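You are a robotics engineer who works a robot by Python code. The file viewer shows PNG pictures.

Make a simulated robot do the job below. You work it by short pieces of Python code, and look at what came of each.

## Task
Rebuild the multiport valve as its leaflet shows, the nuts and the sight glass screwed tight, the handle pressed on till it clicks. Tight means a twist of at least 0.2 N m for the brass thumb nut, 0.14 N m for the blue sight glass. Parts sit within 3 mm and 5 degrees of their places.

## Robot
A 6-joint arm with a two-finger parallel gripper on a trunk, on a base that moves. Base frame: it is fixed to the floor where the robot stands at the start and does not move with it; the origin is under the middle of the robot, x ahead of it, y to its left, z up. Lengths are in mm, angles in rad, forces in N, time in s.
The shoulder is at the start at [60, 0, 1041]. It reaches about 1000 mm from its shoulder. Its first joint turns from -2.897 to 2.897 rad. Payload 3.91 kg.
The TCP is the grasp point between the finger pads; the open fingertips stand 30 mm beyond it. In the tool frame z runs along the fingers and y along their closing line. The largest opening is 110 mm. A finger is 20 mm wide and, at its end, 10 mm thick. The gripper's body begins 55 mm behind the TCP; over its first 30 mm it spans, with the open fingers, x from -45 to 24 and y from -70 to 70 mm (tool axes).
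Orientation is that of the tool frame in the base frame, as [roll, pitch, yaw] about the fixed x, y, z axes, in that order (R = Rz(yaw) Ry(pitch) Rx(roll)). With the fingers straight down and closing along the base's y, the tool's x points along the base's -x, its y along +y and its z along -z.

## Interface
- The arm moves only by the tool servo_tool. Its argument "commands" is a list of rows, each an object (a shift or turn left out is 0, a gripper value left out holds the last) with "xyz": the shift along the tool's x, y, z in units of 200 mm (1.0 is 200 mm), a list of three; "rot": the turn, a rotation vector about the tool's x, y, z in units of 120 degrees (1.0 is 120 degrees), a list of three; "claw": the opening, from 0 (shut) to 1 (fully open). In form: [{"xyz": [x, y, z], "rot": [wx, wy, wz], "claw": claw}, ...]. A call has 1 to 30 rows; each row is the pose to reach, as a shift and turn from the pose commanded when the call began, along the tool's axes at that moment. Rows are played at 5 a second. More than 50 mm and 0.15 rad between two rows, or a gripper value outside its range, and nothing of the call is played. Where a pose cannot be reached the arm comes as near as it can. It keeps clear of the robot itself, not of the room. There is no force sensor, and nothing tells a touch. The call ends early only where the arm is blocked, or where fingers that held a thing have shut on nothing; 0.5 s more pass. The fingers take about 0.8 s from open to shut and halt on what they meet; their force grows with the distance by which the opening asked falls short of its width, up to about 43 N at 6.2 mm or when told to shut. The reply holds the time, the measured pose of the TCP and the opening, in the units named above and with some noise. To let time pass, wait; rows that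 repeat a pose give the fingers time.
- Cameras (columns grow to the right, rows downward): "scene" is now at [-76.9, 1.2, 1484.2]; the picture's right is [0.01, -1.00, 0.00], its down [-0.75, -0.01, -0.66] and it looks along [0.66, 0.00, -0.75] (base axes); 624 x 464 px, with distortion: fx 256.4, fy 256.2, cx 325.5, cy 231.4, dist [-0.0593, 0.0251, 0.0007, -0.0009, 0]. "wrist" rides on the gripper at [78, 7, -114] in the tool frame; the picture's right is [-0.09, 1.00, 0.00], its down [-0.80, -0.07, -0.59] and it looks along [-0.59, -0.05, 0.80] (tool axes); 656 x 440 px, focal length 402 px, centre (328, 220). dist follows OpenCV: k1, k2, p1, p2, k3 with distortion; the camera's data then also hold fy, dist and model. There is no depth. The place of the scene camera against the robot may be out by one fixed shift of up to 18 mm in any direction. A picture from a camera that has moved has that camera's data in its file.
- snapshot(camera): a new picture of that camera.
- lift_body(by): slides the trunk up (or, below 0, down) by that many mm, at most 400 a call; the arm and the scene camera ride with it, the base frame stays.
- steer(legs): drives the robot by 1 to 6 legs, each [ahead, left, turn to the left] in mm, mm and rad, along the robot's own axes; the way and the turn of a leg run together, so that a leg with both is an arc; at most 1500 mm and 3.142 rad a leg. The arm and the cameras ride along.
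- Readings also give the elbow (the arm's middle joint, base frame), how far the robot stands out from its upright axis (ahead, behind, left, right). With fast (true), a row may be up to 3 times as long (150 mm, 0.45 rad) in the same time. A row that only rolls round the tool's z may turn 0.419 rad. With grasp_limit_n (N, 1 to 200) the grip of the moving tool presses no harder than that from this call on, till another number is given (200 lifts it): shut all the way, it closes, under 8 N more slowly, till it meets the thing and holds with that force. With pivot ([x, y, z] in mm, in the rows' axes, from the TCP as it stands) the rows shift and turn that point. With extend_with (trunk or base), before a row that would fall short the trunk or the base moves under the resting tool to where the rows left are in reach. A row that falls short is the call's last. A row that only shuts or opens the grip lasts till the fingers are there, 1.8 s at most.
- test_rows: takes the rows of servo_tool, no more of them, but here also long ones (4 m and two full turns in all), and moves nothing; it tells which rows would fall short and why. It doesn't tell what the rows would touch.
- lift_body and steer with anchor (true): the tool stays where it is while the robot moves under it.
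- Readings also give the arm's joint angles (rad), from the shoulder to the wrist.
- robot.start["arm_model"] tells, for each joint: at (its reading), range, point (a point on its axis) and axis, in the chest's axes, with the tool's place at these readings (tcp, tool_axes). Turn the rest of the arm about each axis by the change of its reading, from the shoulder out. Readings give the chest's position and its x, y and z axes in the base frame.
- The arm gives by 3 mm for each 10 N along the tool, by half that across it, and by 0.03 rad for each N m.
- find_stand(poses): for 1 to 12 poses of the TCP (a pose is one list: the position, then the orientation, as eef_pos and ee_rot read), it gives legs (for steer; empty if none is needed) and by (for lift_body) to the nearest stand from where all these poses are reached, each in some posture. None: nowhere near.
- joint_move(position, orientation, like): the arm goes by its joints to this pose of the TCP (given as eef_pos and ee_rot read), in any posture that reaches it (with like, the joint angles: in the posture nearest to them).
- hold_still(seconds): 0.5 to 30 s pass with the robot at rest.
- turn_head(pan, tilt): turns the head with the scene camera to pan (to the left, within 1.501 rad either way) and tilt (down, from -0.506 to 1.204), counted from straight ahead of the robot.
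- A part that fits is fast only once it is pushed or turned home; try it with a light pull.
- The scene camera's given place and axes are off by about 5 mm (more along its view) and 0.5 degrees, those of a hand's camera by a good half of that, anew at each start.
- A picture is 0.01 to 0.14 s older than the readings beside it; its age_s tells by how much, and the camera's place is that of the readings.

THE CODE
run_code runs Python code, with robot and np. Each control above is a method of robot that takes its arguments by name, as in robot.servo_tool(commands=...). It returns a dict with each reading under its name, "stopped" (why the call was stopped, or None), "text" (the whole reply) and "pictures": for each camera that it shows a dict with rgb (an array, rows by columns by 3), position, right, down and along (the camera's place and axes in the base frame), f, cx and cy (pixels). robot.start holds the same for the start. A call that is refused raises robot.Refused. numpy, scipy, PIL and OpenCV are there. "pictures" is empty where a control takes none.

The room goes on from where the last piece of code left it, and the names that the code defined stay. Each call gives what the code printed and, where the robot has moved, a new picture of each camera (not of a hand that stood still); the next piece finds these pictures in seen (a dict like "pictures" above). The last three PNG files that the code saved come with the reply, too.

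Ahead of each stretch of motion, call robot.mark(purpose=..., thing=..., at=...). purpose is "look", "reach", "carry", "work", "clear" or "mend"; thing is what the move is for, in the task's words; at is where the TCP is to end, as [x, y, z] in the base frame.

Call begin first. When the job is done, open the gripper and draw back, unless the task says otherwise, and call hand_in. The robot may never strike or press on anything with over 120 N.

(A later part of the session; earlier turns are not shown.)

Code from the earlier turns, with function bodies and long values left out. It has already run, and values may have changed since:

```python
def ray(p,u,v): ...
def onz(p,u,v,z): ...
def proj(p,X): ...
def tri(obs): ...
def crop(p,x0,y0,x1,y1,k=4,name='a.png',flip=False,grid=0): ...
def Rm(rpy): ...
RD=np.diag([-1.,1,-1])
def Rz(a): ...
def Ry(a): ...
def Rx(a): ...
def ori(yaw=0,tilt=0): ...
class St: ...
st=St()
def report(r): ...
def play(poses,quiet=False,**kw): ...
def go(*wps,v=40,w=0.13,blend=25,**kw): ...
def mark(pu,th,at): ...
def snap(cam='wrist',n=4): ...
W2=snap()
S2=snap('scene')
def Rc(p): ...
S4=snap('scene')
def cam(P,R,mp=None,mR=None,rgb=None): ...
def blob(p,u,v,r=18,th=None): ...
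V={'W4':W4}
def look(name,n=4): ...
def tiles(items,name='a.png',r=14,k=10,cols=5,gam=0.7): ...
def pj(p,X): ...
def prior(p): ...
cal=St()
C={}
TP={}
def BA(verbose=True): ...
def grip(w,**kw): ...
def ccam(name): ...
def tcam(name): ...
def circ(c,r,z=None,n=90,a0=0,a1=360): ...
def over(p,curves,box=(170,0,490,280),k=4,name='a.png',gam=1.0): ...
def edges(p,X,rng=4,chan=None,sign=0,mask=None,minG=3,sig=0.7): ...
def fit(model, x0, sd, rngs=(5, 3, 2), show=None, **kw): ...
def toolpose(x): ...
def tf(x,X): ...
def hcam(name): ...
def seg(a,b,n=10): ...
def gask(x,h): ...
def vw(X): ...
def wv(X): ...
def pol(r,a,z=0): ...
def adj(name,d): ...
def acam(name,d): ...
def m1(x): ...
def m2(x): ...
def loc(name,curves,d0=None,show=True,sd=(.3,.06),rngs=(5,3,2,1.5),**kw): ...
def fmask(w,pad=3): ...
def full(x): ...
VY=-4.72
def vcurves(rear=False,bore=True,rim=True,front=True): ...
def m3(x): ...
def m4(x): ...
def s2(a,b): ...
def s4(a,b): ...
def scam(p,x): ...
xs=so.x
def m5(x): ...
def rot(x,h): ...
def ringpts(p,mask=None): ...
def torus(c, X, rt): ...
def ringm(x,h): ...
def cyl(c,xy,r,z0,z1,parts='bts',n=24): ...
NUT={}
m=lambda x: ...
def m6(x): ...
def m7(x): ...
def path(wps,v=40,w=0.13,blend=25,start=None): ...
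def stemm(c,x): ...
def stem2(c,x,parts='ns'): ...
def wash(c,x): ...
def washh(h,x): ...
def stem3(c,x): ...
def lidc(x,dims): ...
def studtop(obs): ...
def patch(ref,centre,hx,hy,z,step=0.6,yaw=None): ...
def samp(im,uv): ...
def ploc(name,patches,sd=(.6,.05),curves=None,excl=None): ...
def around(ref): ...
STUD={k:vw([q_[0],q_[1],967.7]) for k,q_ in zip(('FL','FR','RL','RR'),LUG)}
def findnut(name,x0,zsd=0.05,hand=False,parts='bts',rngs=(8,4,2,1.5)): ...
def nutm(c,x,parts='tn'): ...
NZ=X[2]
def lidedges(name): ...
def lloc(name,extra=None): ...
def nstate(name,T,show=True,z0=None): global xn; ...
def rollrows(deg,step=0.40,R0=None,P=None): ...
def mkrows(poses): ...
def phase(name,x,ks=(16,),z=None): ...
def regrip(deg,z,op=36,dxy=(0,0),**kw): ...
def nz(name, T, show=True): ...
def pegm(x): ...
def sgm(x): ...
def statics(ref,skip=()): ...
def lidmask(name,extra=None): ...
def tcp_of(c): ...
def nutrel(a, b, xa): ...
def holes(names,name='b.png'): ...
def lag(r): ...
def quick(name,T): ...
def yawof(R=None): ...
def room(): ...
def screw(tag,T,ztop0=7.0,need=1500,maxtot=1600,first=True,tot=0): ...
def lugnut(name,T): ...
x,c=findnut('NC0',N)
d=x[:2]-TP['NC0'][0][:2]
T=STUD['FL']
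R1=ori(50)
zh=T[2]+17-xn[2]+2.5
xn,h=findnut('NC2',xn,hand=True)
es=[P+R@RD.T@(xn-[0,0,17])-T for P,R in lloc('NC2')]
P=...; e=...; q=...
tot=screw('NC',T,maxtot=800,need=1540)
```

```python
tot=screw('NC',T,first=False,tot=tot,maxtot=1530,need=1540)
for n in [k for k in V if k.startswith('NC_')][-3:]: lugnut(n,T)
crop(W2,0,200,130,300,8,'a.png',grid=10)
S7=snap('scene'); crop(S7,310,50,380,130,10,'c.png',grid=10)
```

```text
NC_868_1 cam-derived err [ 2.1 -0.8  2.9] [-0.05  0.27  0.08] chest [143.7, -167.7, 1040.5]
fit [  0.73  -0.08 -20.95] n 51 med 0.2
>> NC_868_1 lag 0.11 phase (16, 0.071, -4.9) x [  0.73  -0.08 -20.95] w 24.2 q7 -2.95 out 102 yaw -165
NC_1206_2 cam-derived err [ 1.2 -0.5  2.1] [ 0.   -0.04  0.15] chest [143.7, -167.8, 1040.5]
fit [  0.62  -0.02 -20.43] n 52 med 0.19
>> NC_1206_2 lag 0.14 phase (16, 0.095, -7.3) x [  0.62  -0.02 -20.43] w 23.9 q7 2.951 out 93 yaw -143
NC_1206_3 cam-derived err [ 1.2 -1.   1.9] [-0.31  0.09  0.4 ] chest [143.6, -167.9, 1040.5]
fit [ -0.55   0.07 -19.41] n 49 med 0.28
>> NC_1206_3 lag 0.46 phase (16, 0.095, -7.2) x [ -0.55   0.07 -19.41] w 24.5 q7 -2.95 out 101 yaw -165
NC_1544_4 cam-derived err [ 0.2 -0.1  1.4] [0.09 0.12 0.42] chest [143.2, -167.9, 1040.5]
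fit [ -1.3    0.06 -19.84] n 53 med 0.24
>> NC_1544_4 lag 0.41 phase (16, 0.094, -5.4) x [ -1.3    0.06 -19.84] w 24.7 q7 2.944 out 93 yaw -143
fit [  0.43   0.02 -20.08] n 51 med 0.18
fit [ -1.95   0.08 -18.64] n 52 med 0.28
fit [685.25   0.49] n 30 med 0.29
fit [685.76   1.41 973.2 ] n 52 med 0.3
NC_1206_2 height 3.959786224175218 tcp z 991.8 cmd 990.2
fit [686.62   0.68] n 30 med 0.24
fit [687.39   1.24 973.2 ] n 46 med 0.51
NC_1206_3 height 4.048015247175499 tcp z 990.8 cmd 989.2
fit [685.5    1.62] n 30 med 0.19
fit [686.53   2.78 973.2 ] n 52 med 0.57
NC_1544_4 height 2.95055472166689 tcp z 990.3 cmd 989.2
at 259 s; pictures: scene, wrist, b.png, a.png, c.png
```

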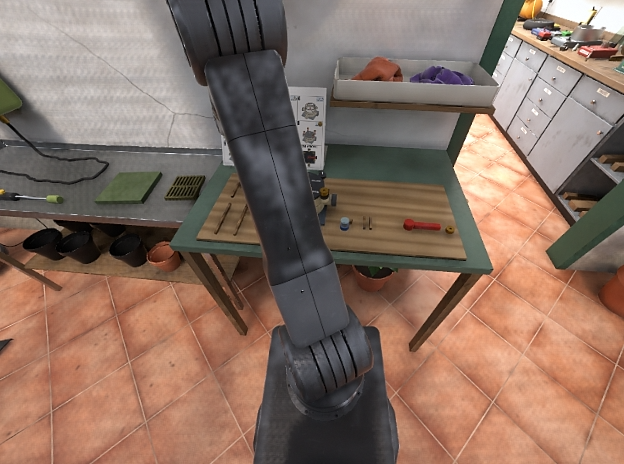

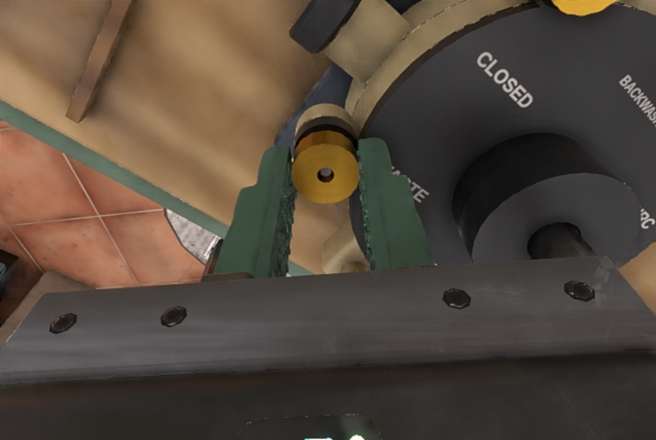

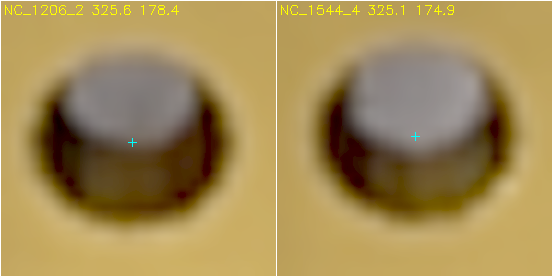

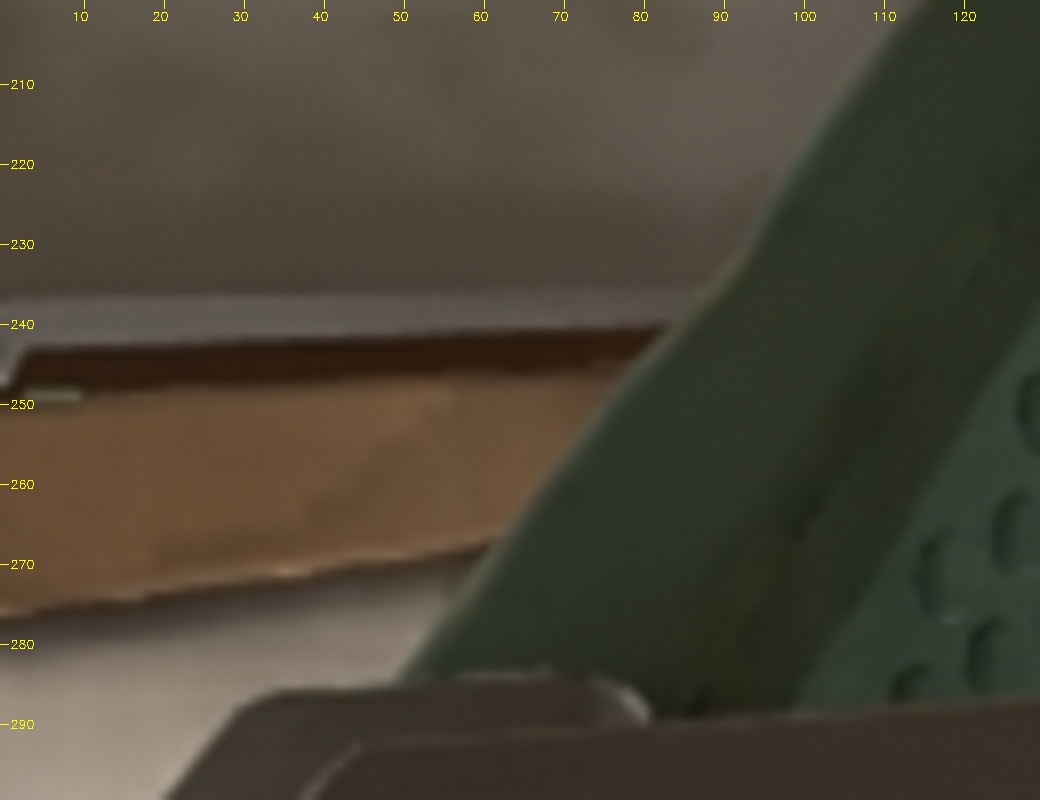

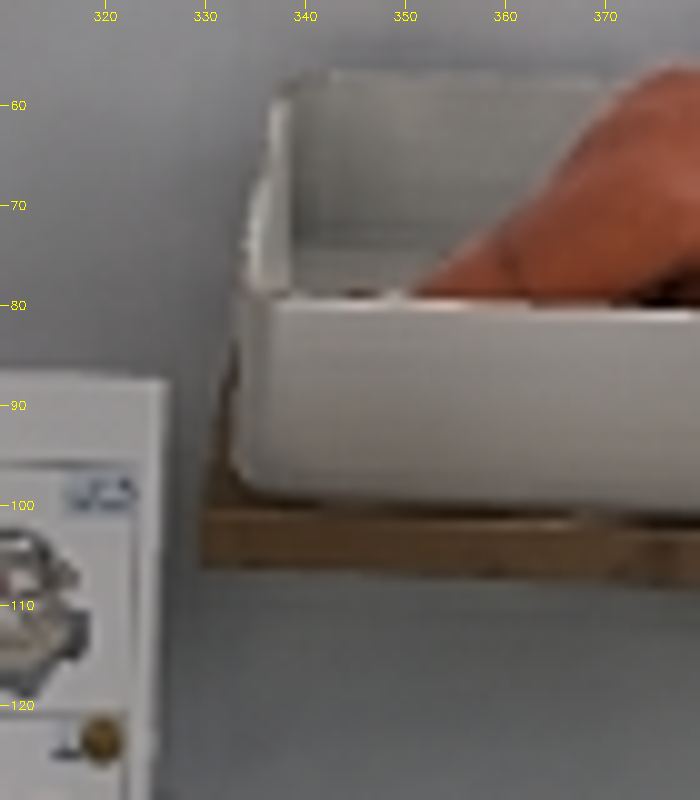

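```python
regrip(90,st.p[2]); quick('NC5',T)
for i,a in enumerate((56.25,33.75)):
    play(rollrows(a,step=0.25)); ye,ph=quick('NC%d'%(6+i),T)
    if ye>0.72: break
W2c=cam(*prior(dict(W2,tcp=np.array([791.2,53.7,1117.9]),R=ori(0,52))),cal.mp,cal.mR)
for uv in((3,249.3),(70,246)):
    o,d=ray(W2c,*uv); s_=(-182-o[1])/d[1]; print(o+s_*d)
zs=(o+s_*d)[2]
print(onz(scam(S7,xs),329.5,106.2,zs),onz(scam(S4,xs),329.8,106.2,zs),onz(scam(S2,xs),376.5,89.5,zs))
```

```text
t 261.7 pos [686.2, 0.0, 990.7] err [ 1.9 -1.8  1.5] aerr [-0.45 -0.16  0.35] w 24.2 stop None q [-0.463, 0.641, 0.0, 1.438, -0.007, 1.061, 1.384]
NC5 cam-derived err [ 2.  -1.2  0.9] [-0.5  -0.21  0.34] chest [143.7, -168.2, 1040.6]
fit [ -0.6    0.02 -19.52] n 50 med 0.19
>> NC5 lag 0.34 phase (16, 0.085, -5.5) x [ -0.6    0.02 -19.52]
t 263.1 pos [686.6, -0.2, 990.4] err [ 2.3 -2.   1.2] aerr [0.1  0.12 0.28] w 24.8 stop None q [-0.459, 0.642, 0.0, 1.44, 0.0, 1.059, 2.36]
NC6 cam-derived err [ 1.7 -1.5  1.3] [-0.03  0.02  0.14] chest [143.7, -168.2, 1040.5]
fit [ -0.6    0.01 -19.57] n 52 med 0.2
>> NC6 lag 0.21 phase (16, 0.106, 6.3) x [ -0.6    0.01 -19.57]
t 264.2 pos [687.2, 0.8, 991.0] err [ 2.9 -1.   1.8] aerr [-0.01  0.07  0.34] w 24.9 stop None q [-0.459, 0.642, 0.0, 1.44, 0.0, 1.059, 2.951]
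NC7 cam-derived err [ 1.2 -0.5  1.2] [-0.04  0.1   0.09] chest [143.5, -168.0, 1040.5]
fit [ -0.27   0.03 -19.82] n 53 med 0.21
>> NC7 lag 0.21 phase (16, 0.109, -5.8) x [ -0.27   0.03 -19.82]
[ 925.26655417 -182.         1122.40107355]
[ 993.05436801 -182.         1122.97205126]
[ 906.74814402 -172.92898224 1122.97205126] [ 906.80451822 -173.8298133  1122.97205126] [ 908.55256532 -177.19763815 1122.97205126]
at 264 s; pictures: scene, wrist
```

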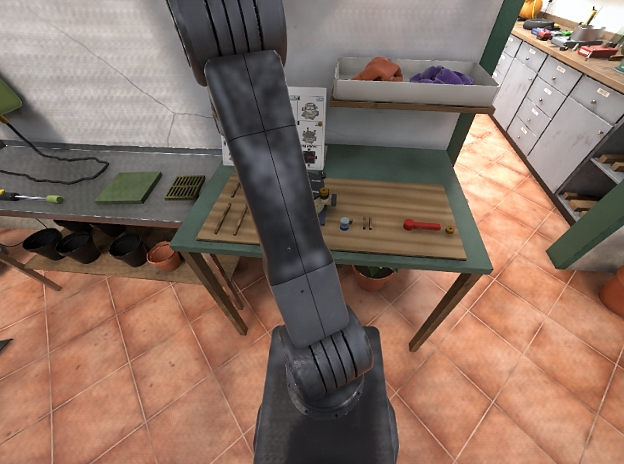

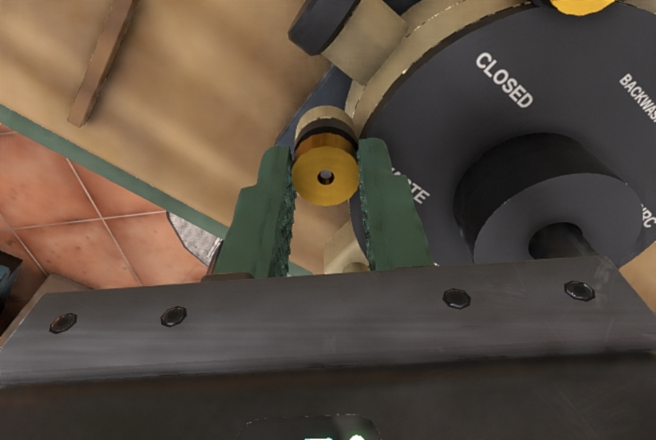

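```python
N=NUT['D']
mark('clear','brass thumb nut',[T[0],T[1],1030])
grip(40,quiet=True)
mark('reach','brass thumb nut',[N[0],N[1],898])
go(([st.p[0],st.p[1],1052],ori(yawof()+3),None),([640,-160,1055],ori(-125),None),([N[0]-3,N[1]+1.5,965],ori(-97),None),([N[0]-3,N[1]+1.5,920],ori(-95),None,20),w=0.145,blend=15)
look('ND0');x,c=findnut('ND0',N);print(TP['ND0'][0])
over(c,[m[1] for m in nutm(c,x)],(130,0,520,280),3)
```

```text
t 269.9 pos [607.3, -548.7, 922.7] err [ 3.5 -0.2  2.7] aerr [ 0.05 -0.04 -0.14] w 39.9 stop None q [0.641, 0.819, 0.0, 1.344, 0.002, 0.977, 1.023]
ND0 cam-derived err [ 4.6 -0.3  2.8] [ 0.04 -0.05 -0.1 ] chest [143.4, -169.4, 1041.8]
fit [ 607.11 -549.77  878.3 ] n 77 med 0.29
[ 607.88845285 -548.74898307  922.76418521]
at 270 s; pictures: scene, wrist, a.png
```

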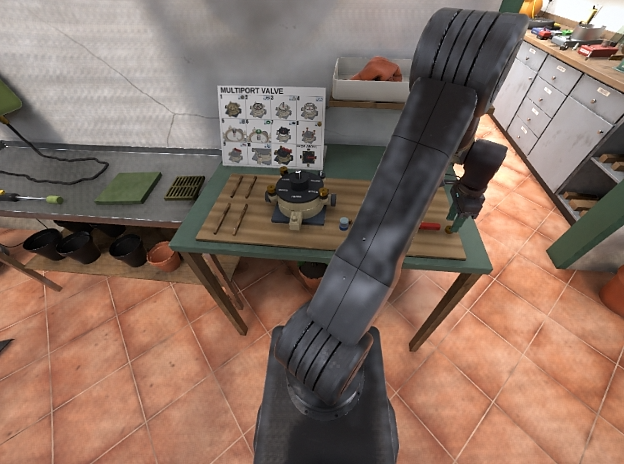

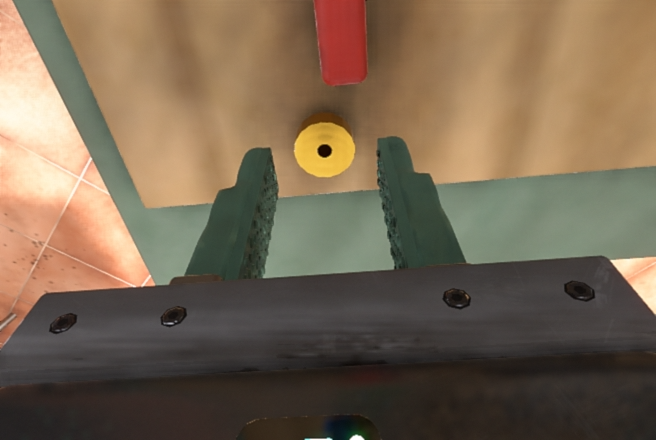

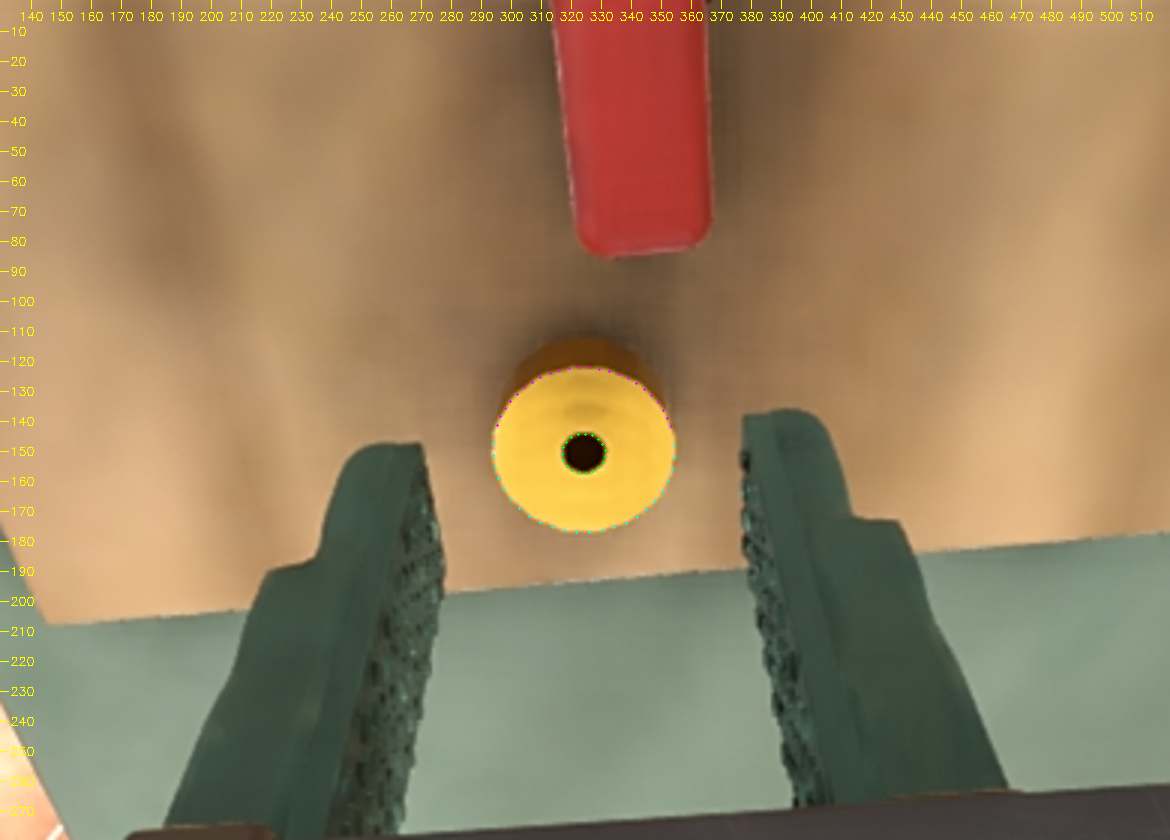

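```python
d=x[:2]-TP['ND0'][0][:2]
go((np.r_[st.p[:2]+d,896.0],None,None),v=10)
grip(0,grasp_limit_n=200)
look('ND1');xn,h=findnut('ND1',[0,0,NZ-prior(V['ND1'])[0][2]],hand=True)
assert 20<st.last['gripper_width']<29
T=STUD['RR']
mark('carry','brass thumb nut',[T[0],T[1],995])
R1=ori(55)
P=T-R1@RD.T@[xn[0],xn[1],0]-[2.4,0,0]; zh=T[2]+17-xn[2]+2.5
go(([st.p[0],st.p[1],950],ori(-90),None),([745,-230,1035],ori(35),None),([P[0],P[1],zh+16],R1,None,25),([P[0],P[1],zh],None,None,8),w=0.14,blend=20)
look('ND2');xn,h=findnut('ND2',xn,hand=True)
es=[P+R@RD.T@(xn-[0,0,17])-T for P,R in lloc('ND2')];print(np.round(es,2))
over(C['ND2'],lidedges('ND2')+[circ(T,2.4)],(0,0,656,290),2,gam=0.7)
```

```text
t 271.1 pos [604.5, -551.4, 897.9] err [ 1.4 -1.8  1.9] aerr [ 0.05 -0.04 -0.14] w 39.9 stop None q [0.644, 0.859, 0.0, 1.356, 0.002, 0.927, 1.019]
t 271.9 pos [604.5, -551.9, 898.1] err [ 1.4 -2.3  2.1] aerr [-0.17  0.05  0.2 ] w 24.0 stop None q [0.644, 0.859, 0.0, 1.356, -0.003, 0.923, 1.018]
ND1 cam-derived err [ 2.6 -1.5  3.2] [-0.24  0.07  0.19] chest [143.5, -169.4, 1041.8]
fit [ -0.76   0.01 -20.34] n 52 med 0.2
t 277.9 pos [774.3, -149.3, 1008.8] err [ 3.  -1.1  1.3] aerr [-0.07  0.01 -0.02] w 23.9 stop None q [-0.145, 0.735, 0.0, 1.216, -0.002, 1.19, -0.81]
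ND2 cam-derived err [ 3.6 -0.9  0.7] [-0.07  0.03 -0.01] chest [142.6, -169.0, 1041.8]
fit [ -0.8   -0.04 -20.34] n 52 med 0.2
ND2 3 d [-0.1  -0.44 -0.53 -0.   -0.   -0.01] true [ 774.49 -149.63 1007.96] minus cmd [ 3.19 -1.47  0.43] [-0.07  0.02 -0.02]
fit [-0.39 -0.36 -0.12 -0.    0.   -0.  ] n 53 med 0.25
ND2 true [ 774.19 -149.56 1008.38] minus cmd [ 2.9  -1.4   0.84] [-0.07  0.02 -0.02]
[[ 0.8  -1.58  2.93]
 [ 0.51 -1.5   3.34]]
at 278 s; pictures: scene, wrist, a.png
```

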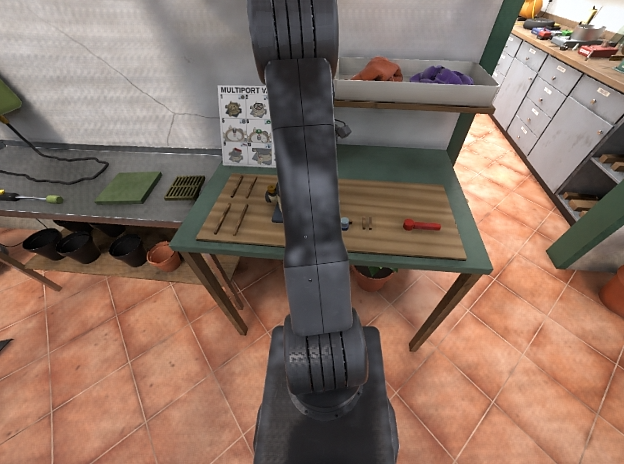

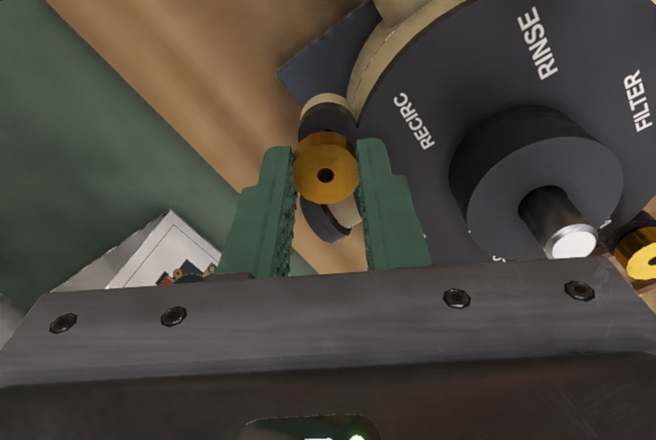

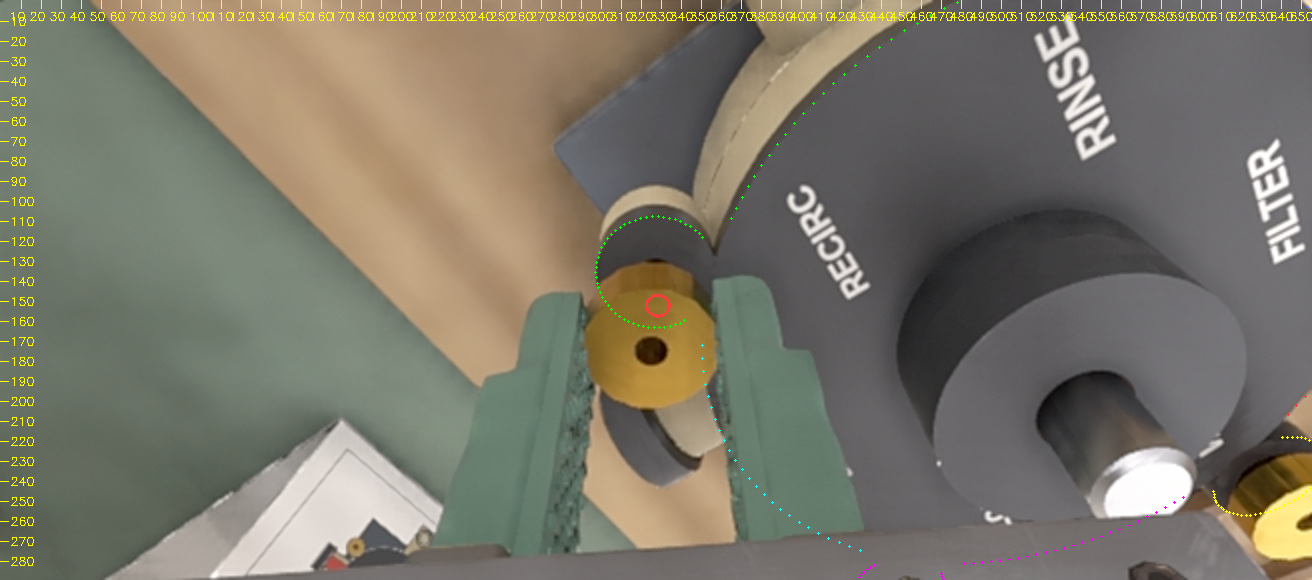

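```python
q=st.p[:2]-np.mean(es,0)[:2]*[1,0.9]
go(([*q,st.p[2]-1.2],None,None,2),([*q,st.p[2]-9],None,None),v=3)
e,P=nstate('ND3',T)
if np.hypot(*e[:2])<1.3 and e[2]<13.8:
    q=st.p[:2]-0.6*e[:2]
    go(([*q,T[2]+7-xn[2]-3.5],None,None),v=4)
    e,P=nstate('ND4',T)
```

```text
t 279.2 pos [773.1, -148.3, 1000.3] err [ 2.5 -1.5  1.8] aerr [-0.07  0.01 -0.02] w 23.9 stop None q [-0.147, 0.744, 0.0, 1.227, -0.002, 1.171, -0.808]
ND3 cam-derived err [ 3.2 -1.   1. ] [-0.07 -0.   -0.03] chest [142.6, -169.0, 1041.8]
fit [ -0.81  -0.06 -20.34] n 49 med 0.19
ND3 3 d [ 0.47 -0.26 -0.47 -0.   -0.   -0.01] true [ 773.95 -148.31  999.45] minus cmd [ 3.31 -1.54  0.91] [-0.07 -0.   -0.04]
fit [ 0.1  -0.21 -0.03  0.    0.   -0.01] n 52 med 0.17
ND3 true [ 773.58 -148.27  999.89] minus cmd [ 2.94 -1.5   1.35] [-0.07  0.   -0.03]
>> ND3 nut top rel stud top [ 0.09 -0.23 11.63] TCP [ 773.76 -148.29  999.67] minus cmd [ 3.12 -1.52  1.13] nut px shift [-0.03 -0.03]
t 280.0 pos [773.2, -147.9, 995.3] err [ 2.6 -1.3  3.8] aerr [-0.18 -0.26 -0.02] w 23.9 stop None q [-0.148, 0.747, 0.0, 1.234, -0.003, 1.154, -0.806]
ND4 cam-derived err [ 3.  -0.5  2.9] [-0.17 -0.28 -0.11] chest [142.5, -169.1, 1041.9]
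fit [ -0.84  -0.05 -20.34] n 49 med 0.19
ND4 3 d [ 0.91 -0.52 -0.18 -0.   -0.   -0.01] true [ 774.31 -148.06  994.7 ] minus cmd [ 3.72 -1.43  3.16] [-0.18 -0.27 -0.07]
fit [ 0.64 -0.33 -0.07 -0.    0.   -0.01] n 42 med 0.28
ND4 true [ 774.03 -147.86  994.81] minus cmd [ 3.45 -1.23  3.28] [-0.17 -0.27 -0.07]
>> ND4 nut top rel stud top [0.57 0.03 6.72] TCP [ 774.17 -147.96  994.76] minus cmd [ 3.59 -1.33  3.22] nut px shift [ 0.   -0.08]
at 280 s; pictures: scene, wrist, a.png
```

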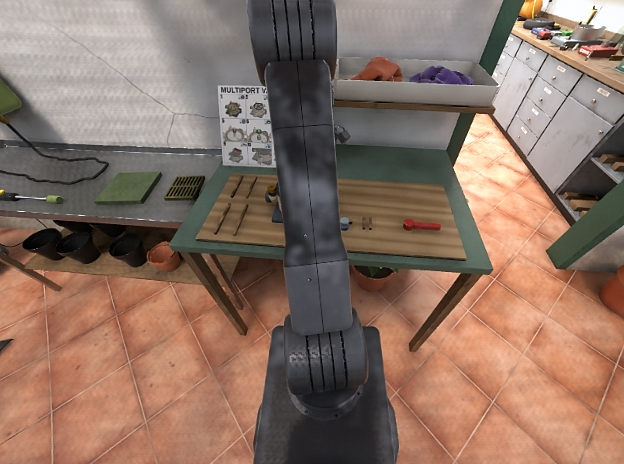

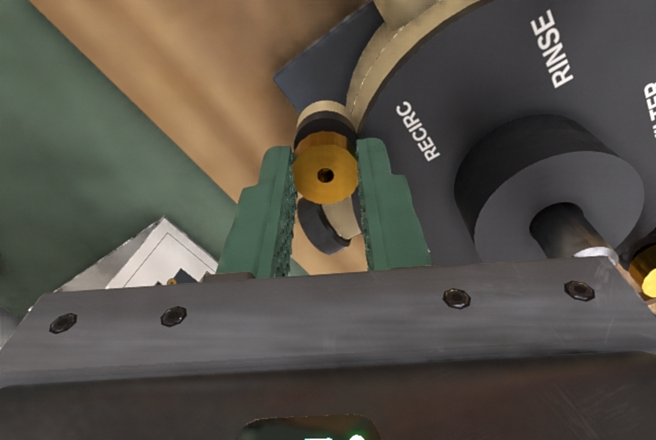

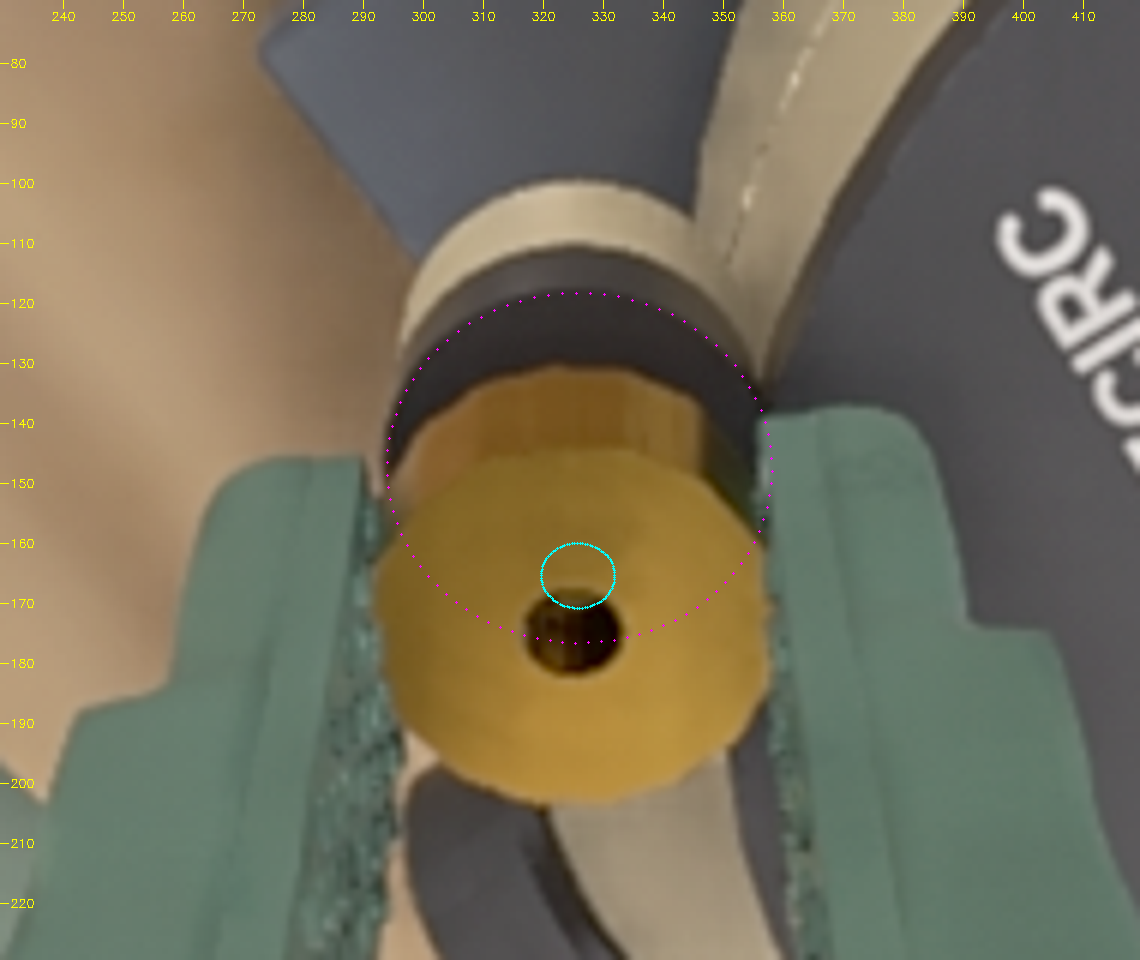

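```python
mark('work','brass thumb nut',[T[0],T[1],990])
tot=screw('ND',T,maxtot=800,need=1540)
for n in [k for k in V if k.startswith('ND_')]: lugnut(n,T)
```

```text
ND_215_1 cam-derived err [ 1.1 -1.4  3.1] [-0.3   0.28  0.4 ] chest [142.2, -169.3, 1041.8]
fit [ -0.71  -0.   -20.29] n 52 med 0.2
>> ND_215_1 lag 0.42 phase (16, 0.101, 2.6) x [ -0.71  -0.   -20.29] w 23.9 q7 2.943 out 101 yaw -160
ND_215_2 cam-derived err [ 2.6 -1.8  0.5] [-0.47  0.22 -0.06] chest [142.4, -169.4, 1041.9]
fit [ -1.23   0.03 -19.01] n 53 med 0.29
>> ND_215_2 lag 0.01 phase (16, 0.077, 2.9) x [ -1.23   0.03 -19.01] w 24.8 q7 -2.946 out 104 yaw 178
ND_553_3 cam-derived err [ 1.1 -3.6  0.1] [-0.24  0.09 -0.29] chest [142.7, -169.4, 1041.8]
fit [ -0.84   0.01 -19.54] n 51 med 0.2
>> ND_553_3 lag -0.25 phase (16, 0.09, 3.7) x [ -0.84   0.01 -19.54] w 24.5 q7 2.951 out 100 yaw -160
ND_553_4 cam-derived err [ 0.7 -1.2  1.8] [-0.43  0.05 -0.14] chest [142.5, -169.2, 1041.8]
fit [ -0.66  -0.04 -19.38] n 53 med 0.32
>> ND_553_4 lag -0.12 phase (16, 0.037, 2.1) x [ -0.66  -0.04 -19.38] w 24.4 q7 -2.95 out 102 yaw 178
ND_891_5 cam-derived err [ 1.7 -2.6 -1.2] [-0.33  0.24 -0.25] chest [144.6, -169.4, 1041.3]
fit [ -0.47   0.04 -18.39] n 51 med 0.2
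>> ND_891_5 lag -0.24 phase (16, 0.107, -1.6) x [ -0.47   0.04 -18.39] w 23.8 q7 2.951 out 100 yaw -160
fit [  0.6   -0.09 -22.69] n 52 med 0.41
fit [ -0.06  -0.05 -21.  ] n 50 med 0.2
fit [ -0.19   0.01 -18.92] n 51 med 0.2
fit [ 772.22 -148.52] n 29 med 0.17
fit [ 771.81 -148.07  973.2 ] n 47 med 0.2
ND_215_1 height 5.969714891490071 tcp z 994.4 cmd 991.5
fit [ 773.01 -148.98] n 28 med 0.1
fit [ 772.66 -148.25  973.2 ] n 51 med 0.3
ND_215_2 height 6.240077702521944 tcp z 993.1 cmd 992.0
fit [ 772.56 -150.07] n 29 med 0.26
fit [ 772.61 -149.51  973.2 ] n 47 med 0.19
ND_553_3 height 5.172990166636282 tcp z 992.7 cmd 992.0
fit [ 772.31 -149.5 ] n 30 med 0.19
fit [ 772.07 -148.87  973.2 ] n 48 med 0.27
ND_553_4 height 6.035333639407213 tcp z 992.5 cmd 991.1
fit [ 773.44 -148.47] n 25 med 0.18
fit [ 773.62 -148.74  973.2 ] n 47 med 0.12
ND_891_5 height 5.3196126153140995 tcp z 990.6 cmd 991.1
at 300 s; pictures: scene, wrist, b.png
```

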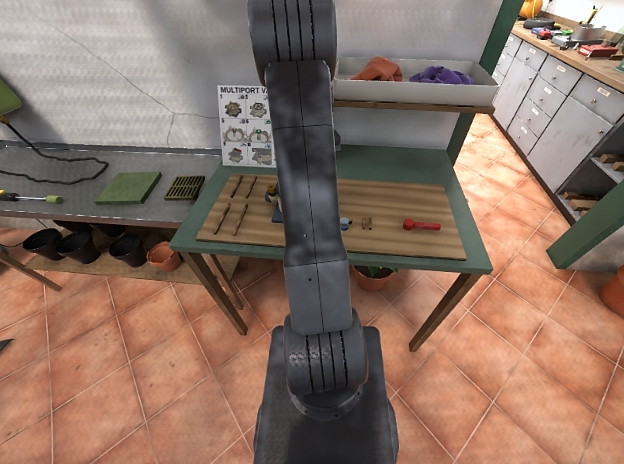

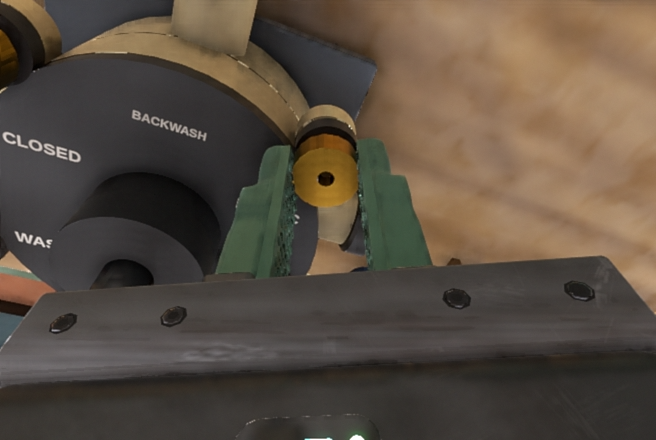

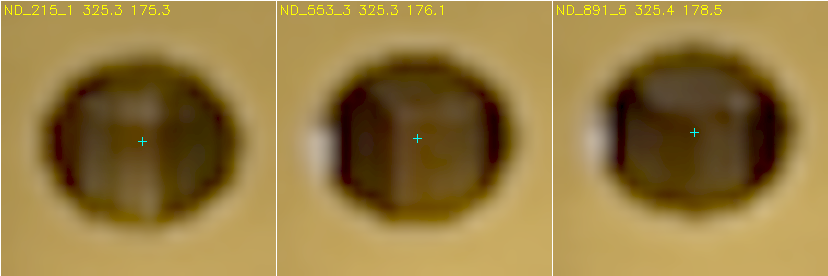

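```python
tot=screw('ND',T,first=False,tot=tot,maxtot=1525,need=1533)
print(room()); play(rollrows(33.75,step=0.25)); quick('ND5',T)
for n in [k for k in V if k.startswith('ND_')][-3:]+['ND5']: lugnut(n,T)
```

```text
ND_891_1 cam-derived err [ 0.8 -1.8  2.5] [-0.25  0.16  0.03] chest [144.3, -169.1, 1041.3]
fit [ -0.47  -0.04 -19.86] n 54 med 0.3
>> ND_891_1 lag 0.07 phase (16, 0.125, -4.6) x [ -0.47  -0.04 -19.86] w 24.5 q7 -2.951 out 104 yaw 178
ND_1229_2 cam-derived err [ 1. -2.  1.] [-0.41  0.28 -0.03] chest [144.4, -169.3, 1041.3]
fit [ -0.59  -0.06 -19.47] n 49 med 0.2
>> ND_1229_2 lag -0.02 phase (16, 0.09, -2.7) x [ -0.59  -0.06 -19.47] w 24.4 q7 2.95 out 101 yaw -160
ND_1229_3 cam-derived err [ 2.3 -1.2  0.8] [-0.25  0.15 -0.16] chest [144.3, -169.1, 1041.3]
fit [ -0.4   -0.03 -18.79] n 52 med 0.2
>> ND_1229_3 lag -0.11 phase (16, 0.108, -5.3) x [ -0.4   -0.03 -18.79] w 24.4 q7 -2.95 out 102 yaw 178
ND_1533_4 cam-derived err [ 3.6 -1.5  1.3] [-0.35 -0.04  0.62] chest [142.3, -168.4, 1041.5]
fit [  1.4    0.02 -20.31] n 50 med 0.21
>> ND_1533_4 lag 0.64 phase (16, 0.07, -9.6) x [  1.4    0.02 -20.31] w 23.9 q7 2.342 out 74 yaw -126
fit [ -0.82  -0.04 -19.06] n 50 med 0.2
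fit [  0.72   0.05 -19.11] n 50 med 0.19
34.83583394395406
t 317.5 pos [773.4, -148.1, 991.2] err [ 2.8 -1.5  2. ] aerr [-0.35  0.18  0.15] w 23.9 stop None q [-0.148, 0.754, 0.0, 1.237, -0.007, 1.152, 2.939]
ND5 cam-derived err [ 2.5 -0.9  0.7] [-0.2   0.18  0.16] chest [142.5, -168.7, 1041.4]
fit [  0.32   0.03 -19.66] n 51 med 0.21
>> ND5 lag 0.15 phase (16, 0.093, 2.8) x [  0.32   0.03 -19.66]
fit [ 772.73 -148.21] n 27 med 0.22
fit [ 773.34 -148.1   973.2 ] n 48 med 0.29
ND_1229_2 height 4.468167325811692 tcp z 990.8 cmd 990.1
fit [ 772.92 -148.66] n 30 med 0.26
fit [ 774.18 -148.21  973.2 ] n 47 med 0.22
ND_1229_3 height 3.4971937733864706 tcp z 990.1 cmd 989.2
fit [ 773.05 -149.3 ] n 25 med 0.16
fit [ 774.15 -147.87  973.2 ] n 51 med 0.39
ND_1533_4 height 2.524210594314127 tcp z 990.8 cmd 989.2
fit [ 772.77 -148.71] n 28 med 0.2
fit [ 774.19 -147.66  973.2 ] n 50 med 0.4
ND5 height 2.7647236243440148 tcp z 990.6 cmd 989.2
at 317 s; pictures: scene, wrist, b.png
```

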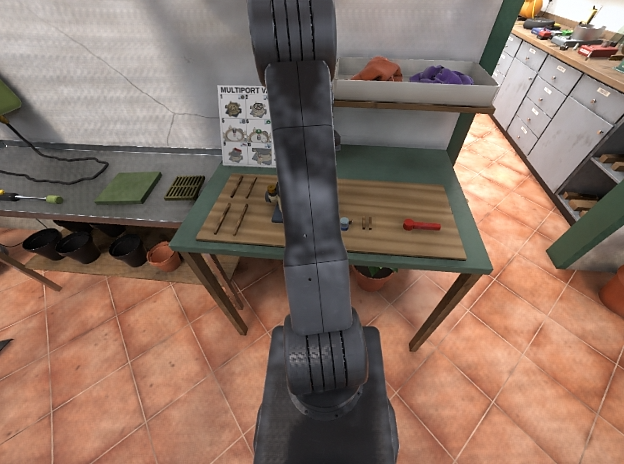

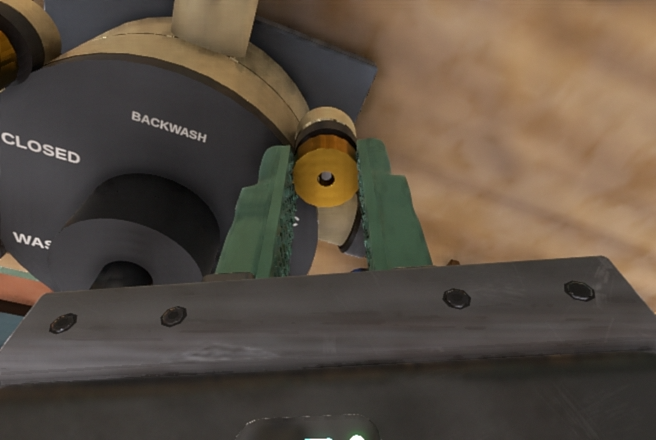

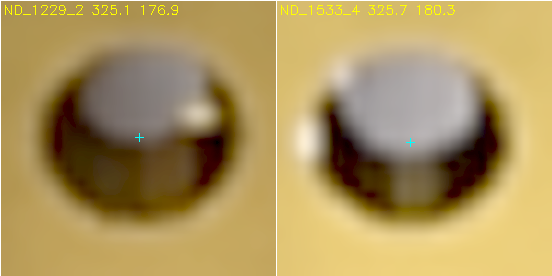

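```python
xhd=fit(lambda x:sum([cyl(C[w],x,x[2],861.3,x[3],'bt') for w in('NB0','A0','P0')],[]),[626.5,-423,15.5,884],[3,3,2,5],rngs=(5,3,2))
def hbar(x,c):
    L=[seg([25,sg*x[3],0],[88,sg*x[3],0],20)@Rz(x[2]).T+[x[0],x[1],x[4]] for sg in(1,-1)]; return L
ends=[onz(C['ND0'],343.5,83.5,880),onz(C['NB0'],18,188,880)];print(ends,[np.degrees(np.arctan2(*(e_-xhd[:3])[1::-1])) for e_ in ends])
crop(V['NB2'],10,160,160,290,8,'b.png',grid=10)
mark('clear','brass thumb nut',[T[0],T[1],1025])
grip(46,quiet=True)
mark('reach','handle',[xhd[0],xhd[1],897])
go(([st.p[0],st.p[1],1012],ori(yawof()+10),None),([750,-190,1030],ori(-130),None),([xhd[0]-3,xhd[1]+1,975],ori(-97),None),([xhd[0]-3,xhd[1]+1,935],ori(-95),None,20),w=0.145,blend=12)
look('H0');c=ccam('H0');print(TP['H0'][0])
over(c,[m[1] for m in cyl(c,xhd,xhd[2],861.3,xhd[3])],(200,60,450,280),5)
```

```text
fit [ 627.55 -424.05   15.36  884.  ] n 135 med 0.4
[array([ 619.77706261, -522.27476457,  880.        ]), array([ 619.09662494, -519.51012137,  880.        ])] [np.float64(-94.52734667521263), np.float64(-95.0633745333913)]
t 322.0 pos [627.5, -424.6, 936.6] err [ 2.9 -1.5  1.6] aerr [ 0.21 -0.22  0.2 ] w 46.0 stop None q [0.414, 0.696, 0.0, 1.538, 0.002, 0.904, 1.244]
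H0 cam-derived err [ 3.3 -0.8  0.8] [ 0.13 -0.18 -0.04] chest [142.8, -169.5, 1041.5]
[ 627.65803207 -424.22272259  936.19279673]
at 322 s; pictures: scene, wrist, b.png, a.png
```

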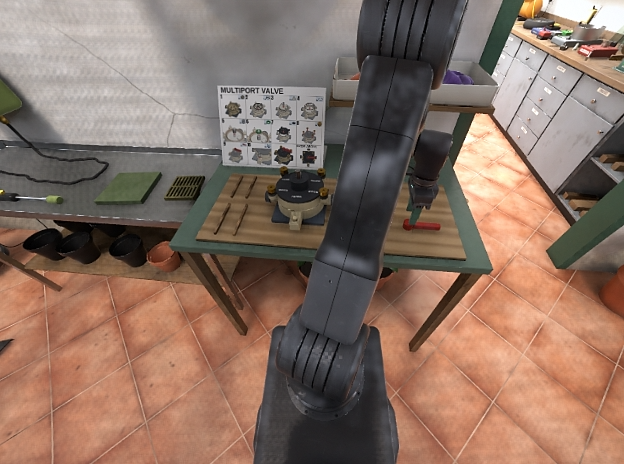

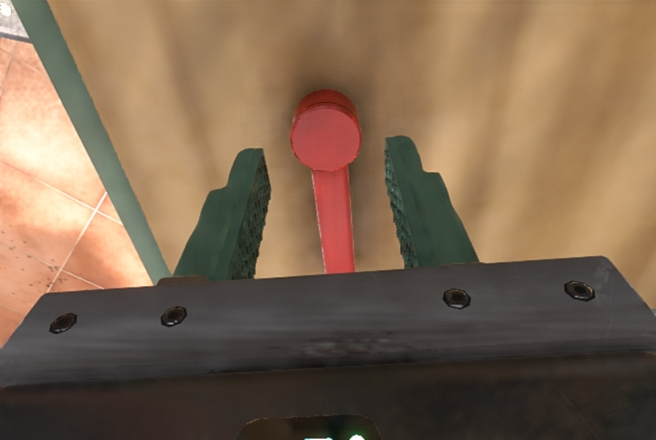

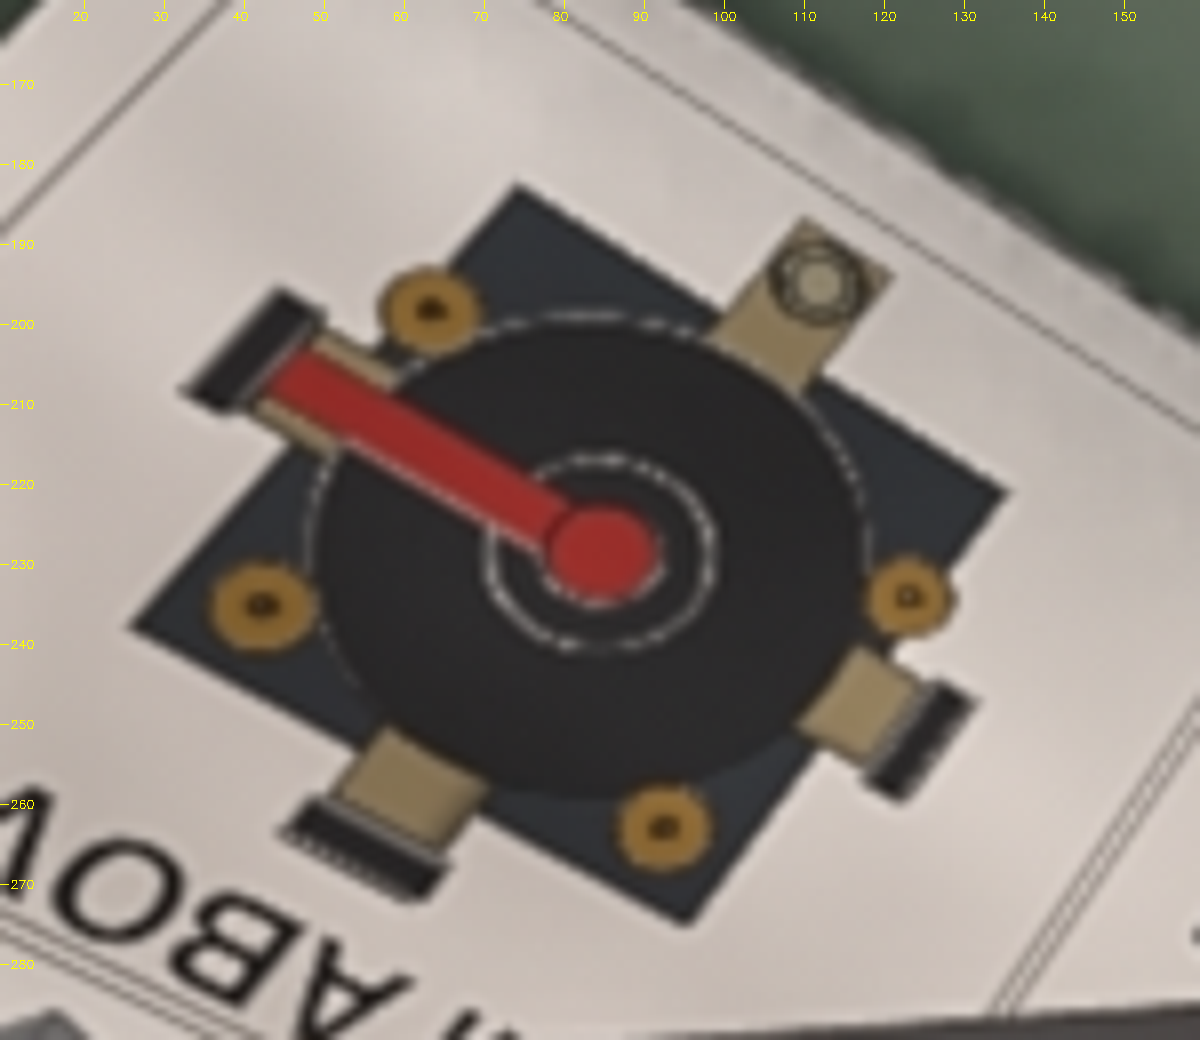

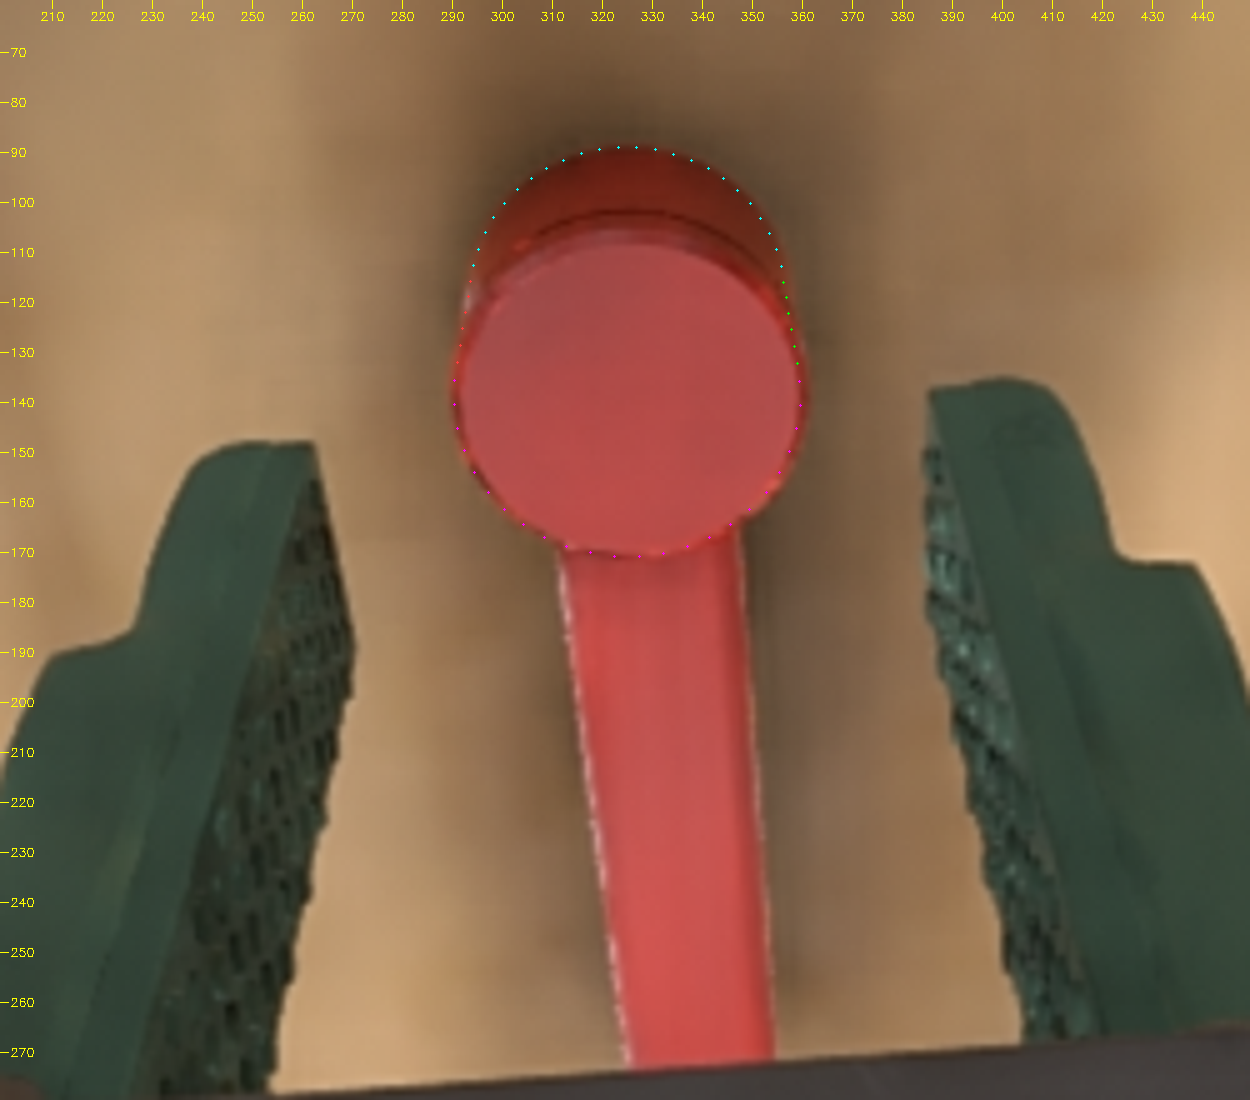

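```python
def stem4(c,x): return cyl(c,x,x[3],990,x[2]-1.8,'n')+[(c,circ(x,x[4],x[2],30))]
xst=fit(lambda x:sum([stem4(C[w],x) for w in('NA3','NC2','ND2','L6')],[]),[715.8,-80,1011,9,7.1],[2,2,2,1,1],rngs=(4,2,1.5))
go((np.r_[st.p[:2],894.5],None,None),v=14)
grip(0,grasp_limit_n=200)
look('H1');h=hcam('H1');zb=861.3-prior(V['H1'])[0][2]
def hm(x,h):
    L=[circ([0,0],15.4,0,30,110,250),circ([0,0],15.4,22.7,12,35,80),circ([0,0],15.4,22.7,12,-80,-35),circ([0,0],14.4,23.7,30,110,250)]+[seg([20,sg*9,18],[60,sg*9,18],20) for sg in(1,-1)]
    return [(h,tf(x,X)) for X in L]
xhh=fit(lambda x:hm(x,h),[0,0,zb,0,0,0],[3,3,.3,.2,.2,3],rngs=(5,3,2),mask=fmask(30))
assert 26<st.last['gripper_width']<34
mark('carry','handle',[xst[0],xst[1],1028])
R1=ori(VY-90-xhh[5])
P=xst[:3]-R1@RD.T@xhh[:3]-[1.5,-0.8,0]; zh=P[2]+3
go(([st.p[0],st.p[1],950],None,None),([695,-150,1068],R1,None),([P[0],P[1],1068],None,None,25),([P[0],P[1],zh],None,None,8),blend=20)
look('H2');h=hcam('H2')
xhh=fit(lambda x:hm(x,h),xhh,[3,3,.1,.2,.5,3],rngs=(5,3,2),mask=fmask(30))
HM=np.r_[circ([0,0],17,-36),circ([0,0],17,-10),[[100,11,-15],[100,-11,-15]]]
es=[P+R@RD.T@xhh[:3]-xst[:3] for P,R in lloc('H2',HM)];print(np.round(es,2))
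P,R=TP['H2']
over(C['H2'],[circ(xst,9,985),circ(xst,9,1009)]+[P+m[1]@(R@RD.T).T for m in hm(xhh,h)],(130,0,530,280),4,gam=0.7)
```

```text
fit [ 716.45  -80.48 1011.03    9.19    7.27] n 160 med 0.2
t 323.2 pos [627.3, -423.9, 897.6] err [ 2.7 -0.8  3.1] aerr [ 0.21 -0.22  0.2 ] w 46.0 stop None q [0.415, 0.766, 0.0, 1.557, 0.003, 0.815, 1.244]
t 324.7 pos [627.4, -424.1, 897.8] err [ 2.8 -1.   3.3] aerr [0.01 0.09 0.14] w 30.8 stop None q [0.414, 0.768, 0.0, 1.557, -0.003, 0.817, 1.25]
H1 cam-derived err [ 3.9 -3.   1.7] [-0.05  0.06  0.05] chest [142.9, -169.6, 1041.5]
fit [ -0.19  -0.01 -35.64  -0.06  -1.61   0.52] n 90 med 0.31
t 329.1 pos [717.3, -79.6, 1051.9] err [2.4 0.3 2.2] aerr [-0.05  0.1   0.39] w 30.8 stop None q [-0.293, 0.586, 0.0, 1.335, -0.003, 1.218, 1.955]
H2 cam-derived err [ 2.5 -0.  -0.6] [-0.09 -0.03  0.25] chest [143.2, -168.9, 1041.1]
fit [ -0.43   0.15 -35.62  -0.08  -1.18  -0.49] n 79 med 0.42
H2 4 d [ 0.31  0.89  0.08  0.01 -0.    0.03] true [ 717.7   -78.85 1050.59] minus cmd [2.75 1.01 0.91] [-0.06  0.03  0.35]
fit [ 0.    0.59 -0.05  0.    0.    0.  ] n 82 med 0.12
H2 true [ 717.39  -79.15 1050.46] minus cmd [2.44 0.71 0.79] [-0.07  0.03  0.32]
[[1.41 2.   3.93]
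 [1.11 1.69 3.8 ]]
at 329 s; pictures: scene, wrist, a.png
```

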